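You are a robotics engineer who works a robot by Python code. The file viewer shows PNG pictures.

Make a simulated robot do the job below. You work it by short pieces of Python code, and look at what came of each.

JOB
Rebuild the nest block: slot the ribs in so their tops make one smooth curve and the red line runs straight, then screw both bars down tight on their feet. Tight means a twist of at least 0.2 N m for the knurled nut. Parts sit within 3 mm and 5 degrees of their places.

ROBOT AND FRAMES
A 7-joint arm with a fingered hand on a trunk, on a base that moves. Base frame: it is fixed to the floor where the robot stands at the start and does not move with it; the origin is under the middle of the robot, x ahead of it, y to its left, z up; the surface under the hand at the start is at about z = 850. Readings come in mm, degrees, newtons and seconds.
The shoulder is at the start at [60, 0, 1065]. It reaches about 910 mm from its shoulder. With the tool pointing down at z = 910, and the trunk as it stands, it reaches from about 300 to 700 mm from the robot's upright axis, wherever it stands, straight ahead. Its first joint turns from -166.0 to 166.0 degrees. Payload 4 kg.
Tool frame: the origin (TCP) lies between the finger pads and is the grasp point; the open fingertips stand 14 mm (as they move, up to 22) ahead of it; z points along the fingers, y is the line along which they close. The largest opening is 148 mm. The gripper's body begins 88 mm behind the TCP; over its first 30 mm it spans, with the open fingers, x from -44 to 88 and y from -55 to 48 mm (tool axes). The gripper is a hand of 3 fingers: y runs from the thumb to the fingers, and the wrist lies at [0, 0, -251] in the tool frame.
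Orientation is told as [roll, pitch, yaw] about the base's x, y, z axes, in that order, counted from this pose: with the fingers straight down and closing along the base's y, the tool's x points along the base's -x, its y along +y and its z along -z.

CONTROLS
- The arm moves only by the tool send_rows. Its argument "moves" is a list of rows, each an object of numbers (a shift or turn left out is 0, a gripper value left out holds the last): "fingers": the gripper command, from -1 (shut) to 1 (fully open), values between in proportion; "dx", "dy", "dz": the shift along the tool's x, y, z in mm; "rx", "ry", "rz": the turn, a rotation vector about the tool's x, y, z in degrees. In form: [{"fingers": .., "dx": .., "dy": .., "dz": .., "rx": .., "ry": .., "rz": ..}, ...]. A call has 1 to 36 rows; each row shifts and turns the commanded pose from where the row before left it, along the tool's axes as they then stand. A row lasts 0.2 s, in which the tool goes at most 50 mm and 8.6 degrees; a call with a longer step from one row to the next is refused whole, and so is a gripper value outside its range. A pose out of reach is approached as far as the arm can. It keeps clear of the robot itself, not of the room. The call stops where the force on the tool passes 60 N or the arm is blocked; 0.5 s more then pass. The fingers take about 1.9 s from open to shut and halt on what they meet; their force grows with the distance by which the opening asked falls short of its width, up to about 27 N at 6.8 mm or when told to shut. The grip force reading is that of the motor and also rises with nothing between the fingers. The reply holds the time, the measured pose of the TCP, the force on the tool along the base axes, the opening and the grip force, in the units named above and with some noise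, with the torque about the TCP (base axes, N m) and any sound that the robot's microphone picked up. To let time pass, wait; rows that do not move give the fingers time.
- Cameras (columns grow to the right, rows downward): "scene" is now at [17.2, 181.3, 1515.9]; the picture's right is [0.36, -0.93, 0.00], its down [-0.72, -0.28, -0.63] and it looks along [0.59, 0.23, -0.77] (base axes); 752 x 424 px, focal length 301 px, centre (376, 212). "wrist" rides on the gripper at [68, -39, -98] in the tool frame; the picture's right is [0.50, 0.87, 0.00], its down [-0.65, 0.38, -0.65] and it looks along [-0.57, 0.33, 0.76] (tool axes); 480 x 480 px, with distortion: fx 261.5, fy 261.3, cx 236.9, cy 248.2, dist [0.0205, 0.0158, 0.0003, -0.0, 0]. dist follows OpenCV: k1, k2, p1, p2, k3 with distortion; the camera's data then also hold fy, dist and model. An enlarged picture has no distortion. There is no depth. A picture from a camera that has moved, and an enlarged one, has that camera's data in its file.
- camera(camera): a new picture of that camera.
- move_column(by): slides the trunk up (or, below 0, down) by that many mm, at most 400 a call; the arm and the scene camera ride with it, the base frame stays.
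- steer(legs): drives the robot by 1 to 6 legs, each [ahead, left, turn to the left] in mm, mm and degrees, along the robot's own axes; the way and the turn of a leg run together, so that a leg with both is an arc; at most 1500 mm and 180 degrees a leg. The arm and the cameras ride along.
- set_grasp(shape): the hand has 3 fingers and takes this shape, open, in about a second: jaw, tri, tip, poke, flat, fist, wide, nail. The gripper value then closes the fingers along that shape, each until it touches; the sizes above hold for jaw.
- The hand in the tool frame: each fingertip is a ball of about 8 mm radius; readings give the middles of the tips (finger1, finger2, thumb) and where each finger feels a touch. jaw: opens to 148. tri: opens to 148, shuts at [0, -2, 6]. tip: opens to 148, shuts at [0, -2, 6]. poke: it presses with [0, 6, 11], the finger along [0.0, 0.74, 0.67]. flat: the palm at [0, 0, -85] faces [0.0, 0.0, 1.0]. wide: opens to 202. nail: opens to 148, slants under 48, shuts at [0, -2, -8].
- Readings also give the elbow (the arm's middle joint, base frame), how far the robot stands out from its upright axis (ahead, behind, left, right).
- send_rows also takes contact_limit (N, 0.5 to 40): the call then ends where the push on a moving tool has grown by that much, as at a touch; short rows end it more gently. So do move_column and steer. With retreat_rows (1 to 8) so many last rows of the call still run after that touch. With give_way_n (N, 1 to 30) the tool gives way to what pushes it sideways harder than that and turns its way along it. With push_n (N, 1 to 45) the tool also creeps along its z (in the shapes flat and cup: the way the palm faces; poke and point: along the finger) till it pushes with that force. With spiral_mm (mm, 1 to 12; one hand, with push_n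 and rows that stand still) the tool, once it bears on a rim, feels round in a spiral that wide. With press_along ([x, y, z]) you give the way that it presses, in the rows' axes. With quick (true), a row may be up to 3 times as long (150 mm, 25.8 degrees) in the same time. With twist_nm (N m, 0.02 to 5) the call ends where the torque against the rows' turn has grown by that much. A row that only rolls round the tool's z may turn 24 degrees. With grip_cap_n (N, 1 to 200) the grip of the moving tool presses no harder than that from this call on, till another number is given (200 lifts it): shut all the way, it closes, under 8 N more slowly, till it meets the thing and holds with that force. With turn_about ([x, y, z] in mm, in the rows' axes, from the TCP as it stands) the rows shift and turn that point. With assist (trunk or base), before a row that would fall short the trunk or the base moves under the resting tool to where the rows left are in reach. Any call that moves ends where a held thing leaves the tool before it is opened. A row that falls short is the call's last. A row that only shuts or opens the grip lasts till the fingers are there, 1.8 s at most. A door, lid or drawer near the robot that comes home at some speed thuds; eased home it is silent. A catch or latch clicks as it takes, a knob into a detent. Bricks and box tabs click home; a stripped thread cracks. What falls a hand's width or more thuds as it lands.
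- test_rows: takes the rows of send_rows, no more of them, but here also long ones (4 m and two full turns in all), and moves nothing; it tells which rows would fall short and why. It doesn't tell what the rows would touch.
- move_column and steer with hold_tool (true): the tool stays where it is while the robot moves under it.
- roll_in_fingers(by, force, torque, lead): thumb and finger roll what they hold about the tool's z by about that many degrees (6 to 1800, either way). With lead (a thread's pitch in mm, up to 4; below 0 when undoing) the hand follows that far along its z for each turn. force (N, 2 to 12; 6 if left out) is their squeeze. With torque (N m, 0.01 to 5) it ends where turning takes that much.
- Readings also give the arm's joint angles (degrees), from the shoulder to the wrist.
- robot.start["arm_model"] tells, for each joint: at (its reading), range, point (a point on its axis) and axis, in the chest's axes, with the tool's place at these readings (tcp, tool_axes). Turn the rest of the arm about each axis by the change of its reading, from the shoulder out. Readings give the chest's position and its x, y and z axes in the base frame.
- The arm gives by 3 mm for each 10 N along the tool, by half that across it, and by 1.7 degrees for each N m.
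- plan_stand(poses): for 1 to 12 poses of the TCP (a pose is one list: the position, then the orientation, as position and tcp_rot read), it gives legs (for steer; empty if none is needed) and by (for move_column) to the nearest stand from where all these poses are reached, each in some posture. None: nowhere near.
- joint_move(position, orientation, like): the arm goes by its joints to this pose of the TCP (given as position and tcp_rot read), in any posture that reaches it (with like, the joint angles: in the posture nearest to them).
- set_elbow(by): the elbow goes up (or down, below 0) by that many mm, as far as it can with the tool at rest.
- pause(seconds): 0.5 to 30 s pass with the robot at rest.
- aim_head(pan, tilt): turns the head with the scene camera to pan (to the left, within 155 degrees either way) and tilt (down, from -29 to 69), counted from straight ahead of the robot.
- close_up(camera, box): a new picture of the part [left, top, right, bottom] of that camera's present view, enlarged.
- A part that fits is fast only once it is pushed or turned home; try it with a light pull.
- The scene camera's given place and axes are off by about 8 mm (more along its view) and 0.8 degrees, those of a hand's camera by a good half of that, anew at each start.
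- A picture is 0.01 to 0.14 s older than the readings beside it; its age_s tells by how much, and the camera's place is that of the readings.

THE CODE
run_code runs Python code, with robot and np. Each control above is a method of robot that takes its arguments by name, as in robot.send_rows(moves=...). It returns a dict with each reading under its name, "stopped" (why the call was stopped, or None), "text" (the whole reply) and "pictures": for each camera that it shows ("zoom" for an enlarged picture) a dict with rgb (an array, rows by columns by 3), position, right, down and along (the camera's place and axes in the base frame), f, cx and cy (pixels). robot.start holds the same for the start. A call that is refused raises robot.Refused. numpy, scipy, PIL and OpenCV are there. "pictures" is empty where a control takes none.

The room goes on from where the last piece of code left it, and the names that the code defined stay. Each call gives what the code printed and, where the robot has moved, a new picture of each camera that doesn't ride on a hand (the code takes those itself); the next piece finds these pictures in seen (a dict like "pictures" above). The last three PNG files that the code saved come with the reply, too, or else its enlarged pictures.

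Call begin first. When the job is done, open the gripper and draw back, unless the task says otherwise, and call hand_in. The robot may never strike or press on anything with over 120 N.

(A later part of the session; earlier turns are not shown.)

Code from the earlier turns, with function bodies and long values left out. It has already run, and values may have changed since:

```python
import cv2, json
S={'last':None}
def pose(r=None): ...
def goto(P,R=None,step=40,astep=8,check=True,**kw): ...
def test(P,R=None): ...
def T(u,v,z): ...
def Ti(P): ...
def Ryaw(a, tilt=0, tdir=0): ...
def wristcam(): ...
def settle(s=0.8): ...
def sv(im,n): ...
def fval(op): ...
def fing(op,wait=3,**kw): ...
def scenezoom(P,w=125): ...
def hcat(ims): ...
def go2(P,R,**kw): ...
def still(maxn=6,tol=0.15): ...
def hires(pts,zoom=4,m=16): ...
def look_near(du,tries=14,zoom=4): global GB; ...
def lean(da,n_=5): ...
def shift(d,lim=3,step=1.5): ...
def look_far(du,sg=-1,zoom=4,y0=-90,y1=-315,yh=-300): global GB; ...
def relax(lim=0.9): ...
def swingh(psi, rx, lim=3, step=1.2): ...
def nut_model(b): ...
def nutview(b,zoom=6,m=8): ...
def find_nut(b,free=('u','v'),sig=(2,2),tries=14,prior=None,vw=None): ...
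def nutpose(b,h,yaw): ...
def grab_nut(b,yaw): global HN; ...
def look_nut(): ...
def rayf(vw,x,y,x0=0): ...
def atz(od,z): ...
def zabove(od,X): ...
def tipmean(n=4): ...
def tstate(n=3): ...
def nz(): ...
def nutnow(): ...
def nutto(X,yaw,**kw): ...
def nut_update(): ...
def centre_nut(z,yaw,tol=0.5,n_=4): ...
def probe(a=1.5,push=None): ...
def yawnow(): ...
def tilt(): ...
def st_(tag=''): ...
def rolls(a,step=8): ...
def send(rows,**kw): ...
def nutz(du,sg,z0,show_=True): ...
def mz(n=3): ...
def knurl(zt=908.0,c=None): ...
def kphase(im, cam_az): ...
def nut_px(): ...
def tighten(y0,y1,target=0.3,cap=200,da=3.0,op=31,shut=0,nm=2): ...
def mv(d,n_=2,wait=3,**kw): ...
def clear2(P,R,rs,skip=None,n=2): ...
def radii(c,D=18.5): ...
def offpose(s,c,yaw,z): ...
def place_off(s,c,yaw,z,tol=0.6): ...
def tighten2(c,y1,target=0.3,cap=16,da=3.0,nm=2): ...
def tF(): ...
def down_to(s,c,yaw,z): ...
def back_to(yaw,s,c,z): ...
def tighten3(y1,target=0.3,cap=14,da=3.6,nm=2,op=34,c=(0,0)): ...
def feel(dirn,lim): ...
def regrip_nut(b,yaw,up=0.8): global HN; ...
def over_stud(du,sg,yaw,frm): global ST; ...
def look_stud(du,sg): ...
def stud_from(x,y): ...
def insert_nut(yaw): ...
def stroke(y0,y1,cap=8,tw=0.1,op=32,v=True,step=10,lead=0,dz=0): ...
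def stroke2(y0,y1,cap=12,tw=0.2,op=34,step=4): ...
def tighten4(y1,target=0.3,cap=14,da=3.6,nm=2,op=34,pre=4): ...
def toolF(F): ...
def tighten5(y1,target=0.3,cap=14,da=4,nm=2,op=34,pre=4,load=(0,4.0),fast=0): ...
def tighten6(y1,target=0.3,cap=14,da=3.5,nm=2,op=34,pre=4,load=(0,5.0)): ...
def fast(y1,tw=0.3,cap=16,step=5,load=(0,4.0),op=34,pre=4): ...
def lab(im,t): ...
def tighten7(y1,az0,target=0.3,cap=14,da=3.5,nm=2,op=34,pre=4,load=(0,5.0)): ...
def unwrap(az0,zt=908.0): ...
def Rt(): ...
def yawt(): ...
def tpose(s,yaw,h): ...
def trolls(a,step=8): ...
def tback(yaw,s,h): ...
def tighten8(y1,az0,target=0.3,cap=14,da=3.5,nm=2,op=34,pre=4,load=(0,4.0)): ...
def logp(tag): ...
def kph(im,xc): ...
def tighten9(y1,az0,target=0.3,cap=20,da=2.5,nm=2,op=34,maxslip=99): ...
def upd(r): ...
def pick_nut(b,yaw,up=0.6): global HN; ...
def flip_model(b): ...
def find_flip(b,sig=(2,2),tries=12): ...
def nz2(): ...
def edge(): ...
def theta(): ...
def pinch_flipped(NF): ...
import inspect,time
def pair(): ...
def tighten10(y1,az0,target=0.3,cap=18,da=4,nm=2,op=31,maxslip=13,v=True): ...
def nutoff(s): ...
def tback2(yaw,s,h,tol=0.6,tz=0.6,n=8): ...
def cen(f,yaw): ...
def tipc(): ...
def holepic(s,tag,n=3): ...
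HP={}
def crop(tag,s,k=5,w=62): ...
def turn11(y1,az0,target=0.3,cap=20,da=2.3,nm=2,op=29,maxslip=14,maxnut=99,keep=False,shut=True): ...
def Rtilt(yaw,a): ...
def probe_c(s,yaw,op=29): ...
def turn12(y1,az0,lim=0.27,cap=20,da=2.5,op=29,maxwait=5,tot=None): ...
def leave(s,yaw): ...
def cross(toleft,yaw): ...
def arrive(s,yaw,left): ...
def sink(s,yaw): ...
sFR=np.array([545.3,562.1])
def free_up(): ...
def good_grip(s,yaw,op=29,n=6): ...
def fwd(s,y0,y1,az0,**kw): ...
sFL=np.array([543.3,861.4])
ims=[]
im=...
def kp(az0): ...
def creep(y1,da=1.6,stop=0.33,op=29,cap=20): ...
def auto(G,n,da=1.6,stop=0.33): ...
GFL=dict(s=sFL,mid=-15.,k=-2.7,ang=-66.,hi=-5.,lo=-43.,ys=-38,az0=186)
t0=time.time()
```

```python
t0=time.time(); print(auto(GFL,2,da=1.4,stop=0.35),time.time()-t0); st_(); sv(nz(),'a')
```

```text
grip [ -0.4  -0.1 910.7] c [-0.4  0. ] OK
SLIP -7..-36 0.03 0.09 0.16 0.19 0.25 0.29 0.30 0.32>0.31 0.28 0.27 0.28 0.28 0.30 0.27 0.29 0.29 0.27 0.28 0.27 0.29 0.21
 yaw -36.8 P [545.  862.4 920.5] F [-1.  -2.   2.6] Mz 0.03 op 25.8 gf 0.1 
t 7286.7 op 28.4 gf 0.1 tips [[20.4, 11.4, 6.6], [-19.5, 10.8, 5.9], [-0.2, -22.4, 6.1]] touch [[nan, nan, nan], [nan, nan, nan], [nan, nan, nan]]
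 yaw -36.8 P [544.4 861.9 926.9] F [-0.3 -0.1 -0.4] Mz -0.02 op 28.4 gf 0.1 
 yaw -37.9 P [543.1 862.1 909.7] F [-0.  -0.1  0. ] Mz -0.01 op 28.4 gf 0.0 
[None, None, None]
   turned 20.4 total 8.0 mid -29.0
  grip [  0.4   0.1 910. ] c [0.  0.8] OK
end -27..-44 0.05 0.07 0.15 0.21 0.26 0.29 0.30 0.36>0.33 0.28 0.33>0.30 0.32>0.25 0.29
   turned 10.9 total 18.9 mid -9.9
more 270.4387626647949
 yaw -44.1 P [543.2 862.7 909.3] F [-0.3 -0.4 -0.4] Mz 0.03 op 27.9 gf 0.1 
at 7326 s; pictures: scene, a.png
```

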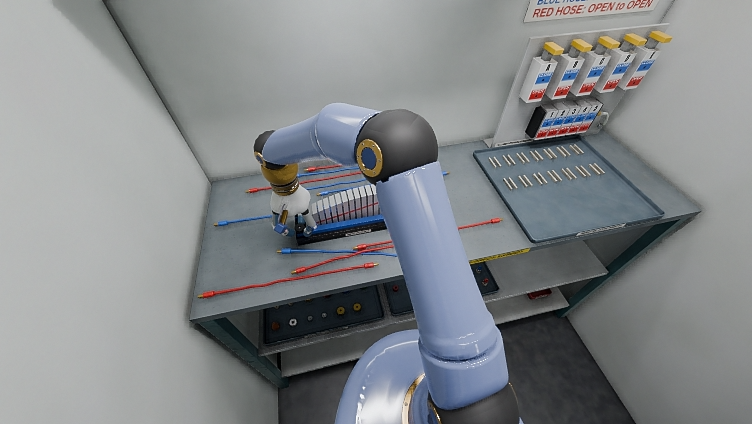

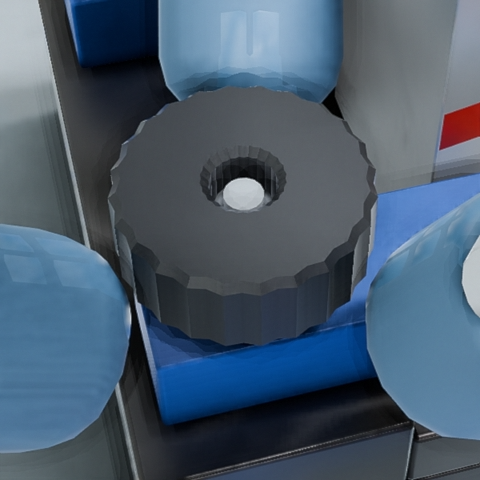

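```python
def auto(G,n,da=1.6,stop=0.33,L=22):
    for i in range(n):
        y0=(G['mid']+1.5-G['hi']-5)%30-30+G['hi']+5; y0=min(y0,G['hi'])
        if not good_grip(G['s'],y0): print('no grip'); return 'NOGRIP'
        why,dy=creep(max(G['lo'],y0-L),da=da,stop=stop)
        if why=='SLIP': free_up(); sink(G['s'],G['ys'])
        k=kp(G['az0']); pred=max(0,dy-(9 if why!='end' else 7)); d=(G['k']-k-pred+7.5)%15-7.5+pred; G['k']=k; G['mid']-=d; G['ang']+=d; print('   turned %.1f total %.1f mid %.1f'%(d,G['ang'],(G['mid']-G['hi'])%30-30+G['hi']))
        if why=='HOLDS': return why
    return 'more'
t0=time.time(); print(auto(GFL,4,da=1.5,stop=0.36),time.time()-t0); st_(); sv(nz(),'a')
```

```text
grip [ -1.2  -0.7 909.5] c [-1.2  1.5] 
  grip [  0.9  -0.1 911.5] c [ 0.2 -0.3] OK
SLIP -8..-20 0.02 0.09 0.12 0.20 0.22 0.28 0.33>0.11
 yaw -20.2 P [544.5 861.4 918.7] F [ 0.4 -1.9  1.3] Mz 0.01 op 26.1 gf 0.0 
t 7364.3 op 27.9 gf 0.0 tips [[20.3, 11.5, 5.4], [-19.5, 11.0, 6.2], [0.5, -22.3, 6.0]] touch [[nan, nan, nan], [nan, nan, nan], [nan, nan, nan]]
 yaw -20.2 P [544.3 861.  924.7] F [ 0.1  0.  -0. ] Mz 0.0 op 27.9 gf 0.0 
 yaw -38.1 P [545.  860.5 911.7] F [-0.  -0.3  0. ] Mz 0.0 op 28.0 gf 0.1 
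[None, None, None]
   turned 2.5 total 21.4 mid -12.4
  grip [ -0.9   1.9 910.4] c [-0.2  0.5] 
  grip [ -0.4  -1.  909.1] c [0.6 0.7] 
  grip [  1.5   0.7 911.7] c [1.1 0.6] 
  grip [ -0.5   0.2 910.2] c [-0.3  2. ] 
  grip [ -1.    0.9 910.5] c [-0.8  0.9] 
  grip [  0.2  -0.4 910.9] c [-0.4  1.2] 
no grip
NOGRIP 216.89286041259766
 yaw -10.9 P [544.9 860.3 910.1] F [ 0.   0.7 -0. ] Mz 0.01 op 27.7 gf 0.1
at 7407 s; pictures: scene, a.png
```

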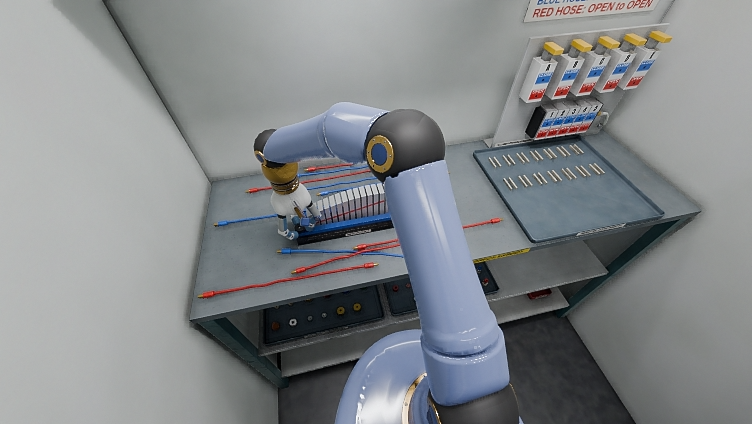

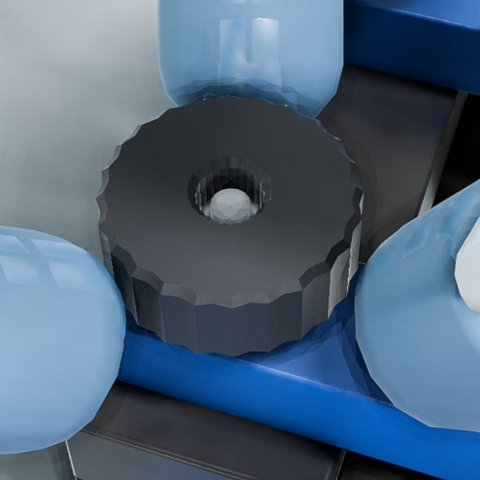

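```python
def good_grip(s,yaw,op=29,n=8):
    h=904.7
    for k in range(n):
        if abs(yawnow()-yaw)>0.7: send(rolls(yawnow()-yaw,8)+[{}])
        still(); P,R=tpose(s,yaw,h); e=P-pose()[0]
        if np.linalg.norm(e)>0.5: goto(pose()[0]+e*(1 if k==0 else 0.7),R,step=1.5,contact_limit=3)
        send([{'fingers':-1}]+[{}]*4,grip_cap_n=6); c_,r_=tipc(); still(); P,R=pose(); X=Ti(P); c_=c_-[0.2,-0.3]
        ok=np.linalg.norm(c_)<0.9 and 909.5<X[2]<911.7
        print('  grip',(X-[s[0],s[1],0]).round(1),'c',c_.round(1),'OK' if ok else '')
        N=Ti(P+R@np.array([c_[0],c_[1],0]))[:2]; s+=0.3*np.clip(N-s,-2,2)
        if ok: return True
        send([{'fingers':fval(op)}]+[{}]*2)
    return False
t0=time.time(); print(auto(GFL,3,da=1.4,stop=0.36),time.time()-t0,GFL['s']); st_(); sv(nz(),'a')
```

```text
grip [ -0.5  -0.2 910.3] c [-0.5  1. ] 
  grip [  0.4   0.9 910. ] c [-0.8  1.1] 
  grip [  0.1   0.3 910. ] c [-0.6  0.6] OK
SLIP -10..-33 0.04 0.11 0.13 0.20 0.24 0.28 0.33>0.29 0.32 0.32>0.28 0.30 0.29 0.33>0.30 0.31 0.30 0.31
 yaw -33.1 P [543.7 861.2 918.1] F [-0.9 -2.5  2.1] Mz 0.0 op 26.9 gf 0.1 
t 7467.7 op 29.8 gf 0.0 tips [[19.5, 11.6, 5.9], [-18.6, 10.6, 6.3], [0.0, -21.7, 5.7]] touch [[nan, nan, nan], [nan, nan, nan], [nan, nan, nan]]
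 yaw -33.1 P [545.1 861.1 925.9] F [ 0.  -0.1  0.2] Mz 0.0 op 29.8 gf 0.0 
 yaw -37.8 P [542.5 861.8 913. ] F [0.1 0.  0.3] Mz 0.02 op 29.8 gf 0.0 
[None, None, None]
   turned 13.3 total 34.7 mid -25.7
  grip [ -1.   -0.1 910.1] c [-0.3 -0.4] OK
SLIP -24..-35 0.03 0.07 0.12 0.21 0.25 0.26 0.30 0.22
 yaw -35.5 P [544.5 861.6 917.2] F [0.1 0.1 0. ] Mz 0.0 op 29.3 gf 0.1 
t 7503.9 op 29.3 gf 0.1 tips [[18.8, 11.1, 6.2], [-19.7, 12.0, 6.7], [0.9, -22.6, 6.0]] touch [[nan, nan, nan], [nan, nan, nan], [nan, nan, nan]]
 yaw -35.5 P [543.6 861.2 926.6] F [0.2 0.3 0.1] Mz 0.0 op 29.3 gf 0.1 
 yaw -38.0 P [543.7 863.6 912.6] F [-0.2  0.  -0.3] Mz 0.02 op 29.3 gf 0.0 
[None, None, None]
   turned 1.0 total 35.7 mid -26.7
  grip [ -0.   -1.5 909.8] c [-0.4  0.6] OK
end -25..-44 0.02 0.09 0.13 0.17 0.26 0.29 0.32 0.35>0.30 0.34>0.33 0.35>0.28 0.28 0.29 0.31 0.32
   turned 10.4 total 46.1 mid -7.1
more 411.9461581707001 [543.88 861.84]
 yaw -44.4 P [542.5 862.9 909.5] F [ 0.6 -0.2 -0.4] Mz -0.02 op 30.1 gf 0.1
at 7549 s; pictures: scene, a.png
```

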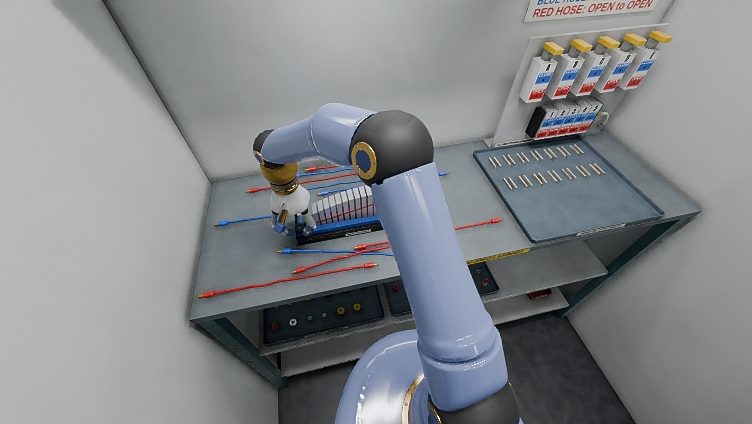

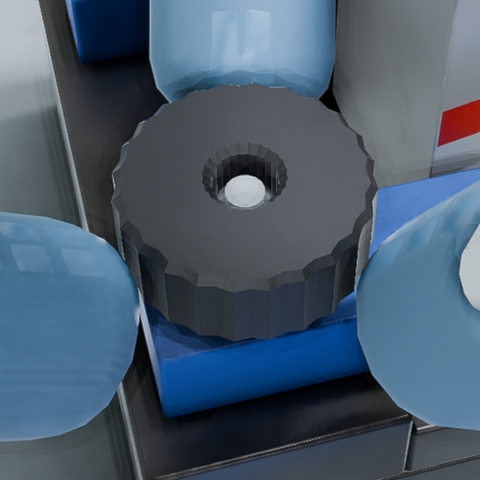

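```python
HP['FL0']=HP['FL']; send(rolls(yawnow()+38,8)+[{}]); still(); goto(T(545.0,860.9,912),Ryaw(-38),step=1.5,contact_limit=2); holepic(sFL,'FL')
sv(hcat([crop('FL0',(543.4,860.8)),crop('FL',(543.4,860.8))]),'a')
```

```text
FL (480, 480, 3) [543.9 860.5 911.9] 1569.8
at 7552 s; pictures: scene, a.png
```

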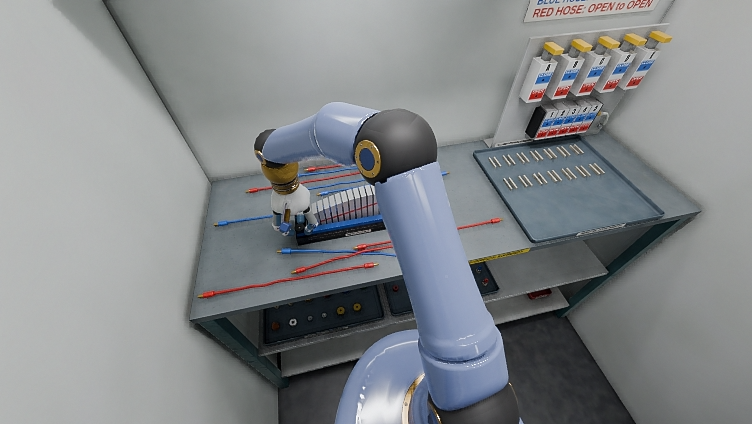

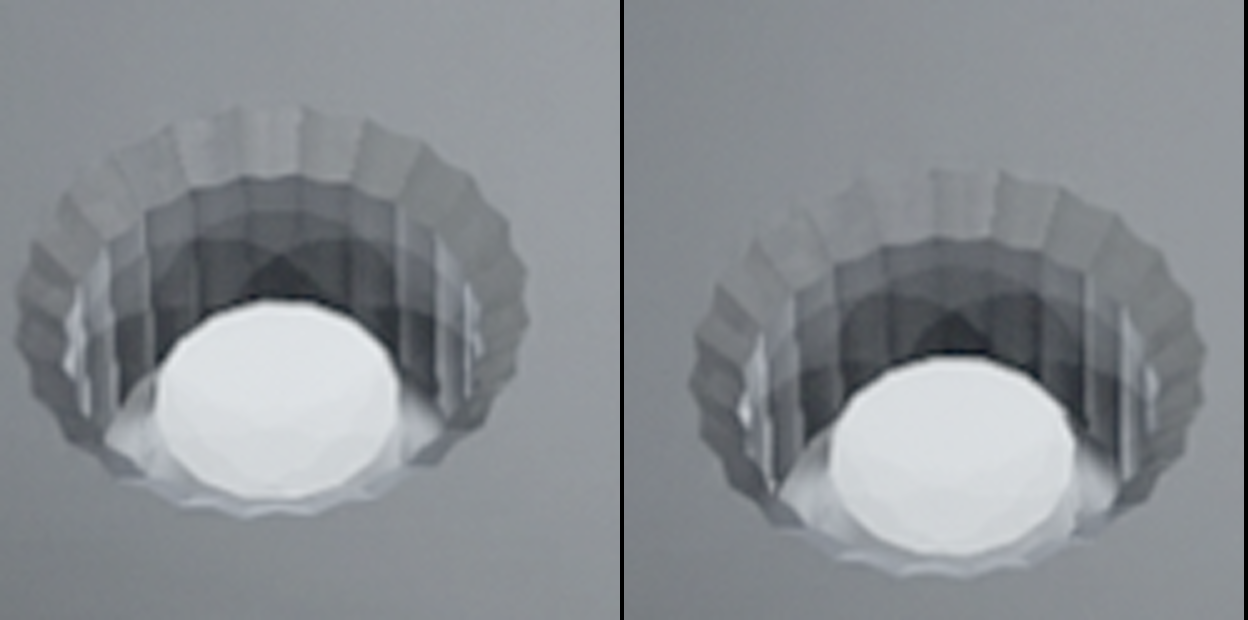

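```python
leave(sFL,-38); cross(False,44); s_=arrive((598.5,562),44,False); sv(S['ov'],'a'); sink(s_,44); x1=probe_c(s_,44); sv(S['im'],'b'); print(S['last']['joint angles']); k=kp(245); print(k,(245+k-3.3)%15)
```

```text
fit 599.7 560.1 59
 yaw 44.1 P [600.2 560.5 911.7] F [-0.2 -0.2  0. ] Mz -0.02 op 27.9 gf 0.1 
[None, None, None]
at [-0.4 -0.  -0.2] yaw 44.2 its 3 [None, None, None]
tips c [-0.2  1. ] [18.6 18.9 17.3] P [598.8 561.  910.2] nut [598.6 562.2 910.3]
[30.2, 45.1, 38.0, 83.2, -29.2, 61.8, -122.9]
-6.466683249347521 10.233316750652477
at 7585 s; pictures: scene, a.png, b.png
```

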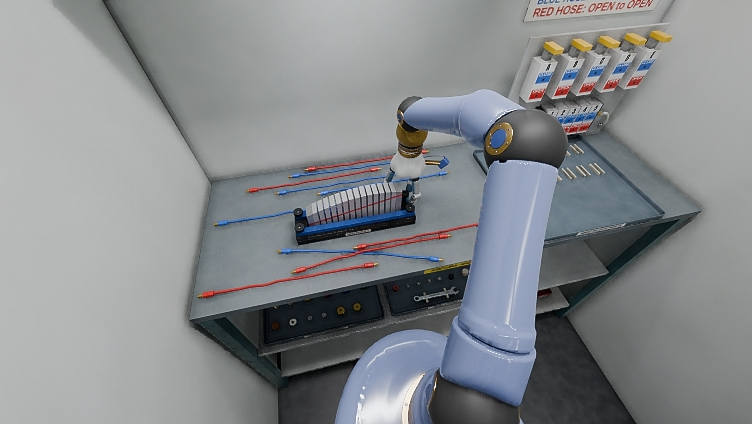

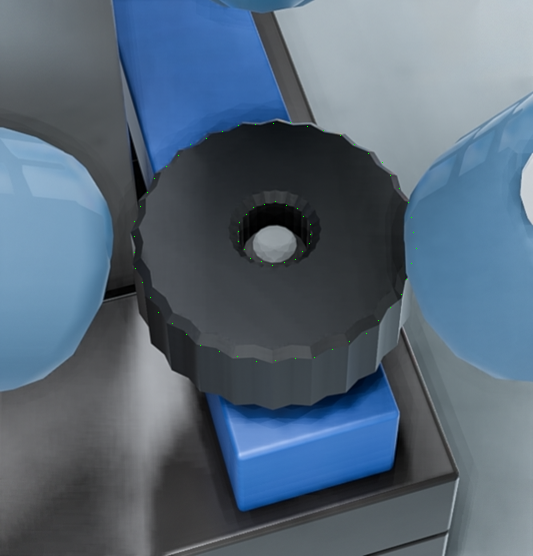

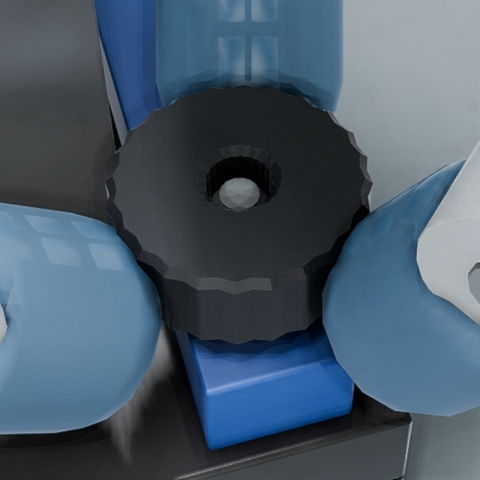

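```python
GBR=dict(s=np.array([598.6,561.9]),mid=40.,k=k,ang=0.,hi=54.,lo=19.,ys=44,az0=245)
t0=time.time(); print(auto(GBR,3,da=1.6,stop=0.36,L=34),time.time()-t0,GBR['s']); st_(); sv(nz(),'a')
```

```text
grip [  1.8  -0.4 911.5] c [-0.1  0.3] OK
SLIP 41..32 0.04 0.07 0.11 0.20 0.22 0.19
 yaw 32.2 P [601.3 563.2 918.4] F [-0.1  0.1  0. ] Mz -0.04 op 28.5 gf 0.1 
t 7612.0 op 28.5 gf 0.0 tips [[20.8, 10.3, 5.9], [-19.8, 11.3, 5.8], [0.5, -21.9, 5.7]] touch [[nan, nan, nan], [nan, nan, nan], [nan, nan, nan]]
 yaw 32.2 P [601.1 563.7 927.9] F [0.1 0.1 0.5] Mz -0.01 op 28.5 gf 0.0 
 yaw 43.7 P [599.2 560.5 913.4] F [ 0.2 -0.1 -0.1] Mz 0.04 op 28.5 gf 0.1 
[None, None, None]
   turned 4.0 total 4.0 mid 36.0
  grip [  0.1  -1.1 911.2] c [0.1 1.3] 
  grip [ -0.4   1.8 910.6] c [ 0.  -0.5] OK
end 37..18 0.07 0.11 0.18 0.23 0.25 0.28 0.26 0.28 0.27 0.28 0.27 0.25
   turned 13.3 total 17.2 mid 52.8
  grip [ -1.5   1.  912.4] c [-0.7 -0.6] 
  grip [ -0.1  -0.1 910.2] c [-0.6  0.5] OK
end 54..20 0.04 0.13 0.17 0.21 0.27 0.26 0.30 0.32>0.30 0.31 0.25 0.26 0.28 0.30 0.31 0.31 0.32 0.32>0.26 0.28 0.28 0.28 0.30 0.34>0.30
   turned 28.1 total 45.3 mid 24.7
more 417.2155511379242 [598.61 562.79]
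 yaw 19.1 P [599.2 562.3 910. ] F [-0.3 -0.1 -0.3] Mz 0.01 op 26.7 gf 0.0
at 7715 s; pictures: scene, a.png
```

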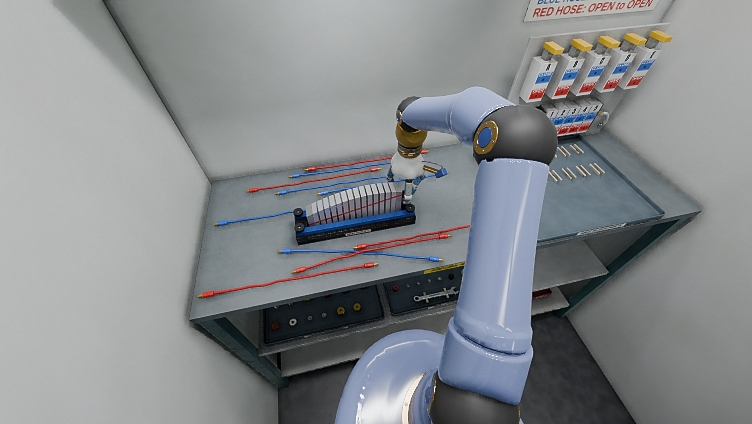

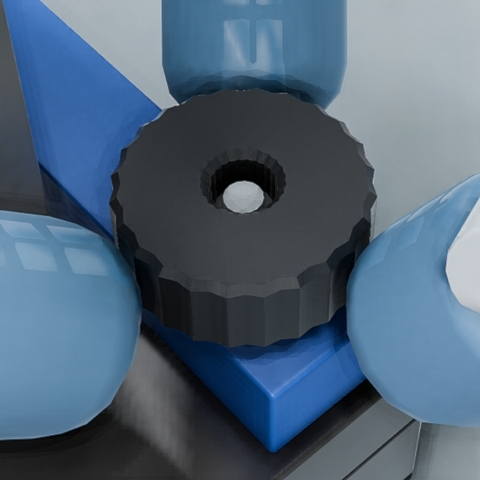

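```python
fing(30,3)
t0=time.time(); print(auto(GBR,2,da=1.6,stop=0.36,L=34),time.time()-t0,GBR['s']); st_(); sv(nz(),'a')
```

```text
grip [  0.2  -0.6 910.9] c [0.8 1.5] 
  grip [  0.4   0.1 910.5] c [1.5 0.9] 
  grip [  1.7   1.2 909.9] c [0.9 0.8] 
  grip [  1.3  -0.5 909.9] c [-0.1 -0.1] OK
SLIP 54..26 0.09 0.14 0.20 0.26 0.29 0.32>0.32 0.32 0.34>0.28 0.31 0.29 0.33>0.28 0.30 0.33>0.29 0.31 0.32 0.29 0.30
 yaw 25.5 P [597.8 563.4 916.4] F [1.1 3.2 0.3] Mz 0.04 op 26.2 gf 0.1 
t 7785.7 op 30.4 gf 0.1 tips [[18.6, 11.6, 6.2], [-19.4, 10.9, 6.4], [0.3, -21.8, 4.9]] touch [[nan, nan, nan], [nan, nan, nan], [nan, nan, nan]]
 yaw 25.5 P [598.8 562.1 925.5] F [-0.1 -0.2  0.1] Mz 0.0 op 30.4 gf 0.1 
 yaw 44.2 P [599.6 560.3 912.1] F [ 0.1 -0.3 -0.1] Mz 0.01 op 30.4 gf 0.0 
[None, None, None]
   turned 19.9 total 65.3 mid 34.7
  grip [  0.6   0.4 910.6] c [0.7 0.3] OK
end 36..19 0.03 0.08 0.16 0.18 0.26 0.31 0.33>0.32 0.30 0.35>0.29 0.30 0.31
   turned 10.1 total 75.4 mid 24.6
more 311.80726504325867 [598.38 562.69]
 yaw 18.7 P [600.4 564.  910.3] F [-0.1 -0.1 -0.6] Mz 0.01 op 29.7 gf 0.1
at 7826 s; pictures: scene, a.png
```

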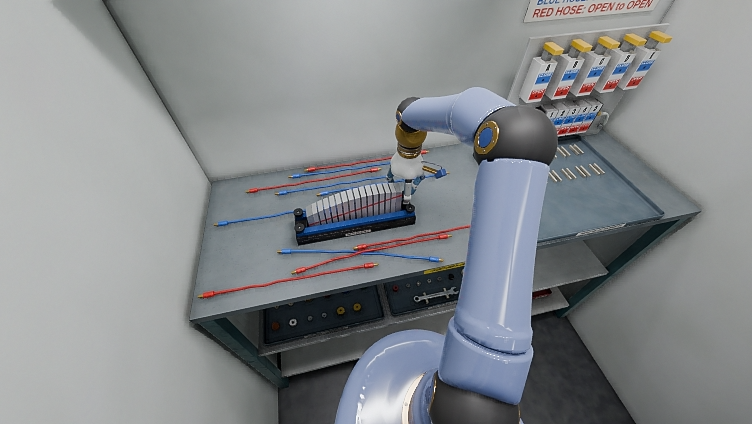

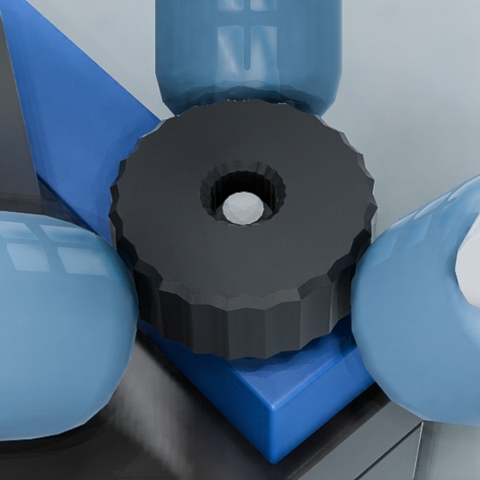

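```python
fing(31,3); leave(GBR['s'],35); go2(T(595,522,942),Ryaw(35),vmax=10); go2(T(545,520,942),Ryaw(-40),vmax=10,amax=6); fing(28,3); go2(T(*sFR,930),Ryaw(-42),vmax=8); still(); sink(sFR,-42)
if good_grip(sFR,-31):
    a=lab(unwrap(175),'a'); why,dy=creep(-47,da=1.8,stop=0.31); sv(np.vstack([a,lab(unwrap(175),'b')]),'a'); st_()
```

```text
yaw -42.1 P [544.7 563.5 912.7] F [-0.1 -0.4  0.1] Mz 0.0 op 28.6 gf 0.0 
[None, None, None]
  grip [  0.3  -1.7 910.3] c [0.3 1.8] 
  grip [  0.2   0.6 911. ] c [-0.3 -0.1] OK
HOLDS -31..-42 0.02 0.05 0.12 0.14 0.21 0.28>0.28 0.36>0.36
 yaw -43.1 P [545.6 561.5 910.9] F [-0.4 -0.2 -0.5] Mz 0.01 op 29.8 gf 0.0
at 7880 s; pictures: scene, a.png
```

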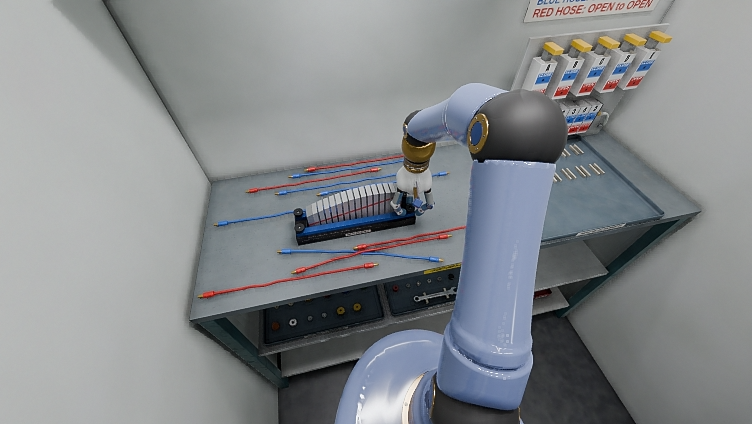

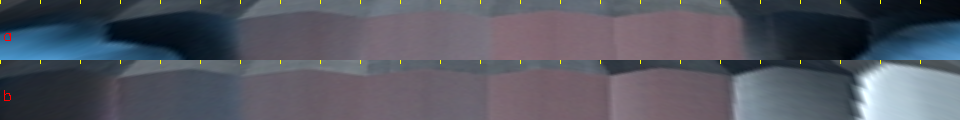

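```python
leave(sFR,-42); cross(True,-85); s_=arrive((596.8,861.2),-85,True); sBL=s_.copy(); sink(sBL,-80)
if good_grip(sBL,-77.5):
    a=lab(unwrap(116),'a'); why,dy=creep(-100,da=1.6,stop=0.30); sv(np.vstack([a,lab(unwrap(116),'b')]),'a'); st_()
```

```text
fit 597.7 863.4 53
 yaw -80.1 P [600.2 863.3 913.4] F [ 0.2 -0.1  0.1] Mz 0.01 op 29.8 gf 0.0 
[None, None, None]
  grip [  0.5  -0.9 911. ] c [-1.1  0.8] 
  grip [ -0.1  -0.5 910.9] c [-2.   1.4] 
  grip [ -1.4   0.9 911.3] c [-2.1  1.1] 
  grip [ -0.9   1.8 910.9] c [-0.5 -0.7] OK
HOLDS -77..-86 0.07 0.10 0.16 0.21 0.25 0.28>0.30
 yaw -86.9 P [598.  862.3 911.7] F [ 0.3 -1.1 -0.3] Mz 0.02 op 29.5 gf 0.1
at 7939 s; pictures: scene, a.png
```

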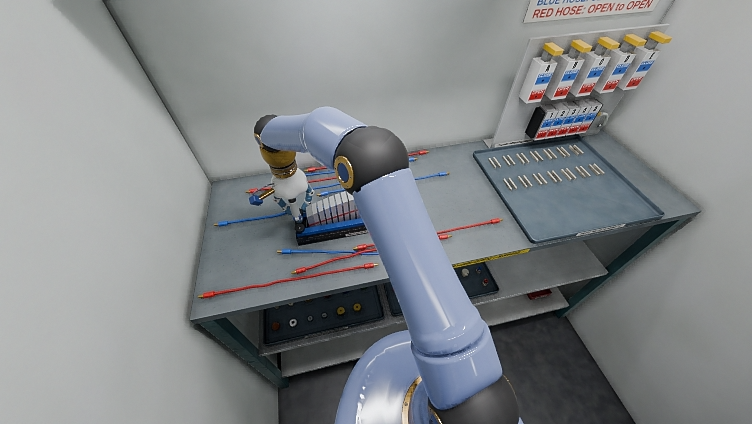

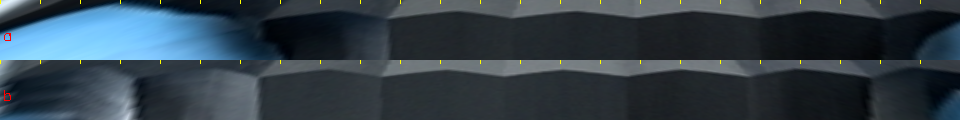

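```python
leave(sBL,-90); go2(T(590,905,945),Ryaw(-90),vmax=10); go2(T(500,905,1020),Ryaw(-50),vmax=20,amax=6); go2(T(440,712,1000),Ryaw(-30),vmax=25,amax=6)
send([{'fingers':1}]+[{}]*4)
P=T(440,712,975); R=Rtilt(-30,15); print(test(P,R)[:80],clear2(P,R,(82,82,82),n=2)); go2(P,R,vmax=8,amax=3); still()
w=wristcam(); sv(cv2.resize(w['rgb'][::-1,::-1],None,fx=2,fy=2,interpolation=cv2.INTER_CUBIC),'b')
vw=hires([T(u_,v_,z_) for u_ in (527,590) for v_ in (545,880) for z_ in (850,975)],zoom=3,m=4); print(vw['rgb'].shape); sv(vw['rgb'][::-1,::-1],'a')
```

```text
every row is in reach
fingertips at the last pose, as now bent (base frame): [[1 [(25.6, 'b3', 12), (26.6, 'f6', 12)]
(502, 1380, 3)
at 7957 s; pictures: scene, b.png, a.png
```

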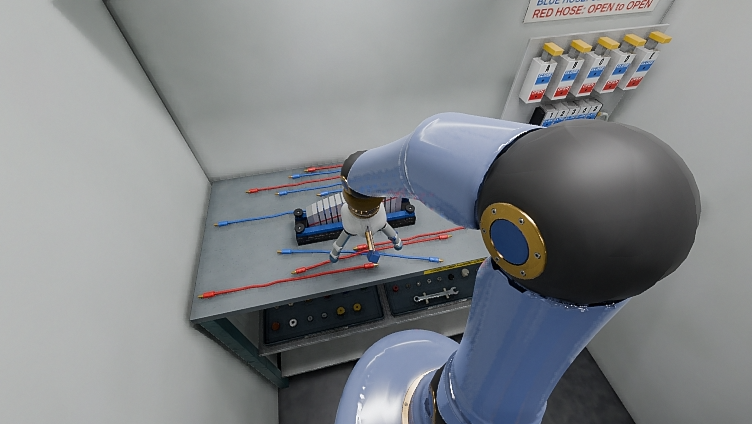

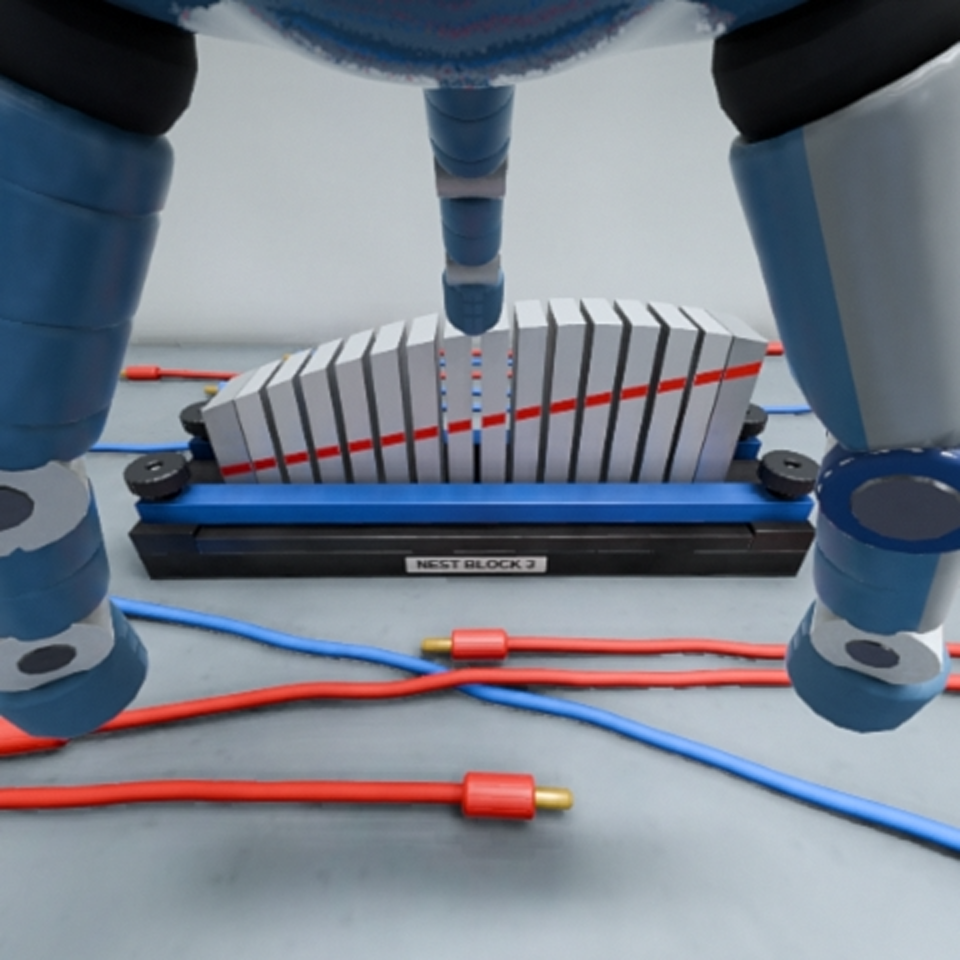

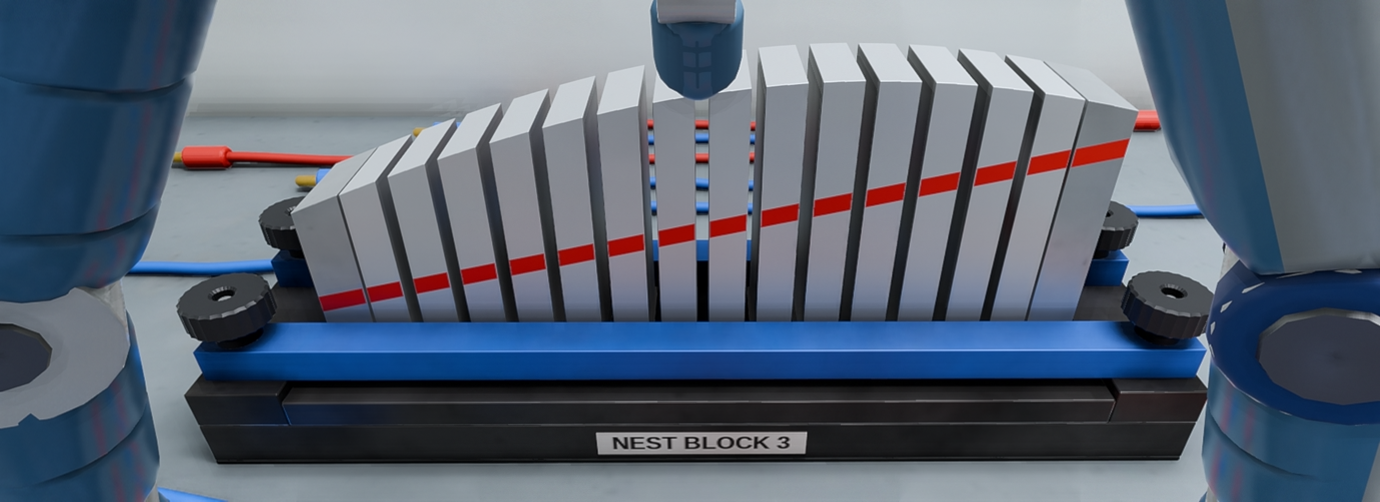

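```python
go2(T(400,700,1060),Ryaw(-30),vmax=12,amax=3); go2(T(390,480,1070),Ryaw(-30),vmax=25); send([{'fingers':1}]+[{}]*3); settle(2); st_()
z=scenezoom(T(570,712,900),w=190); sv(z['rgb'],'a')
```

```text
yaw -29.8 P [ 389.9  481.3 1071.3] F [0. 0. 0.] Mz -0.02 op 146.9 gf 0.0 
at 7968 s; pictures: scene, a.png
```

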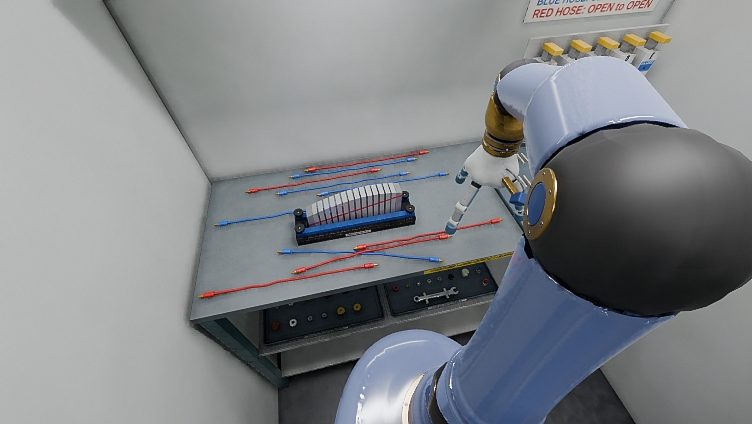

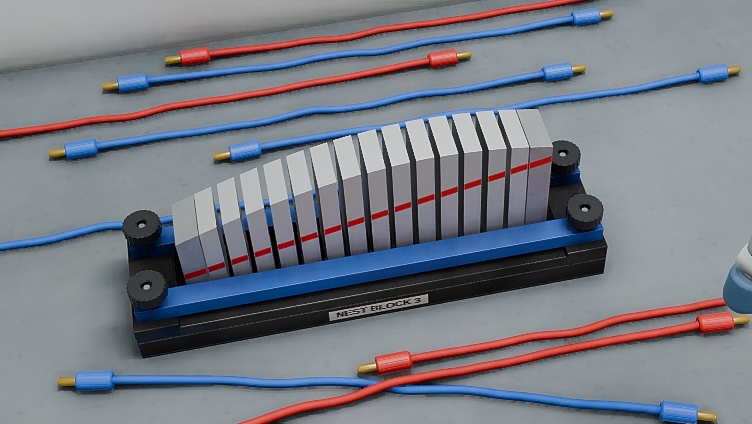

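Request:
hand_in()

```text
Handed in.
```

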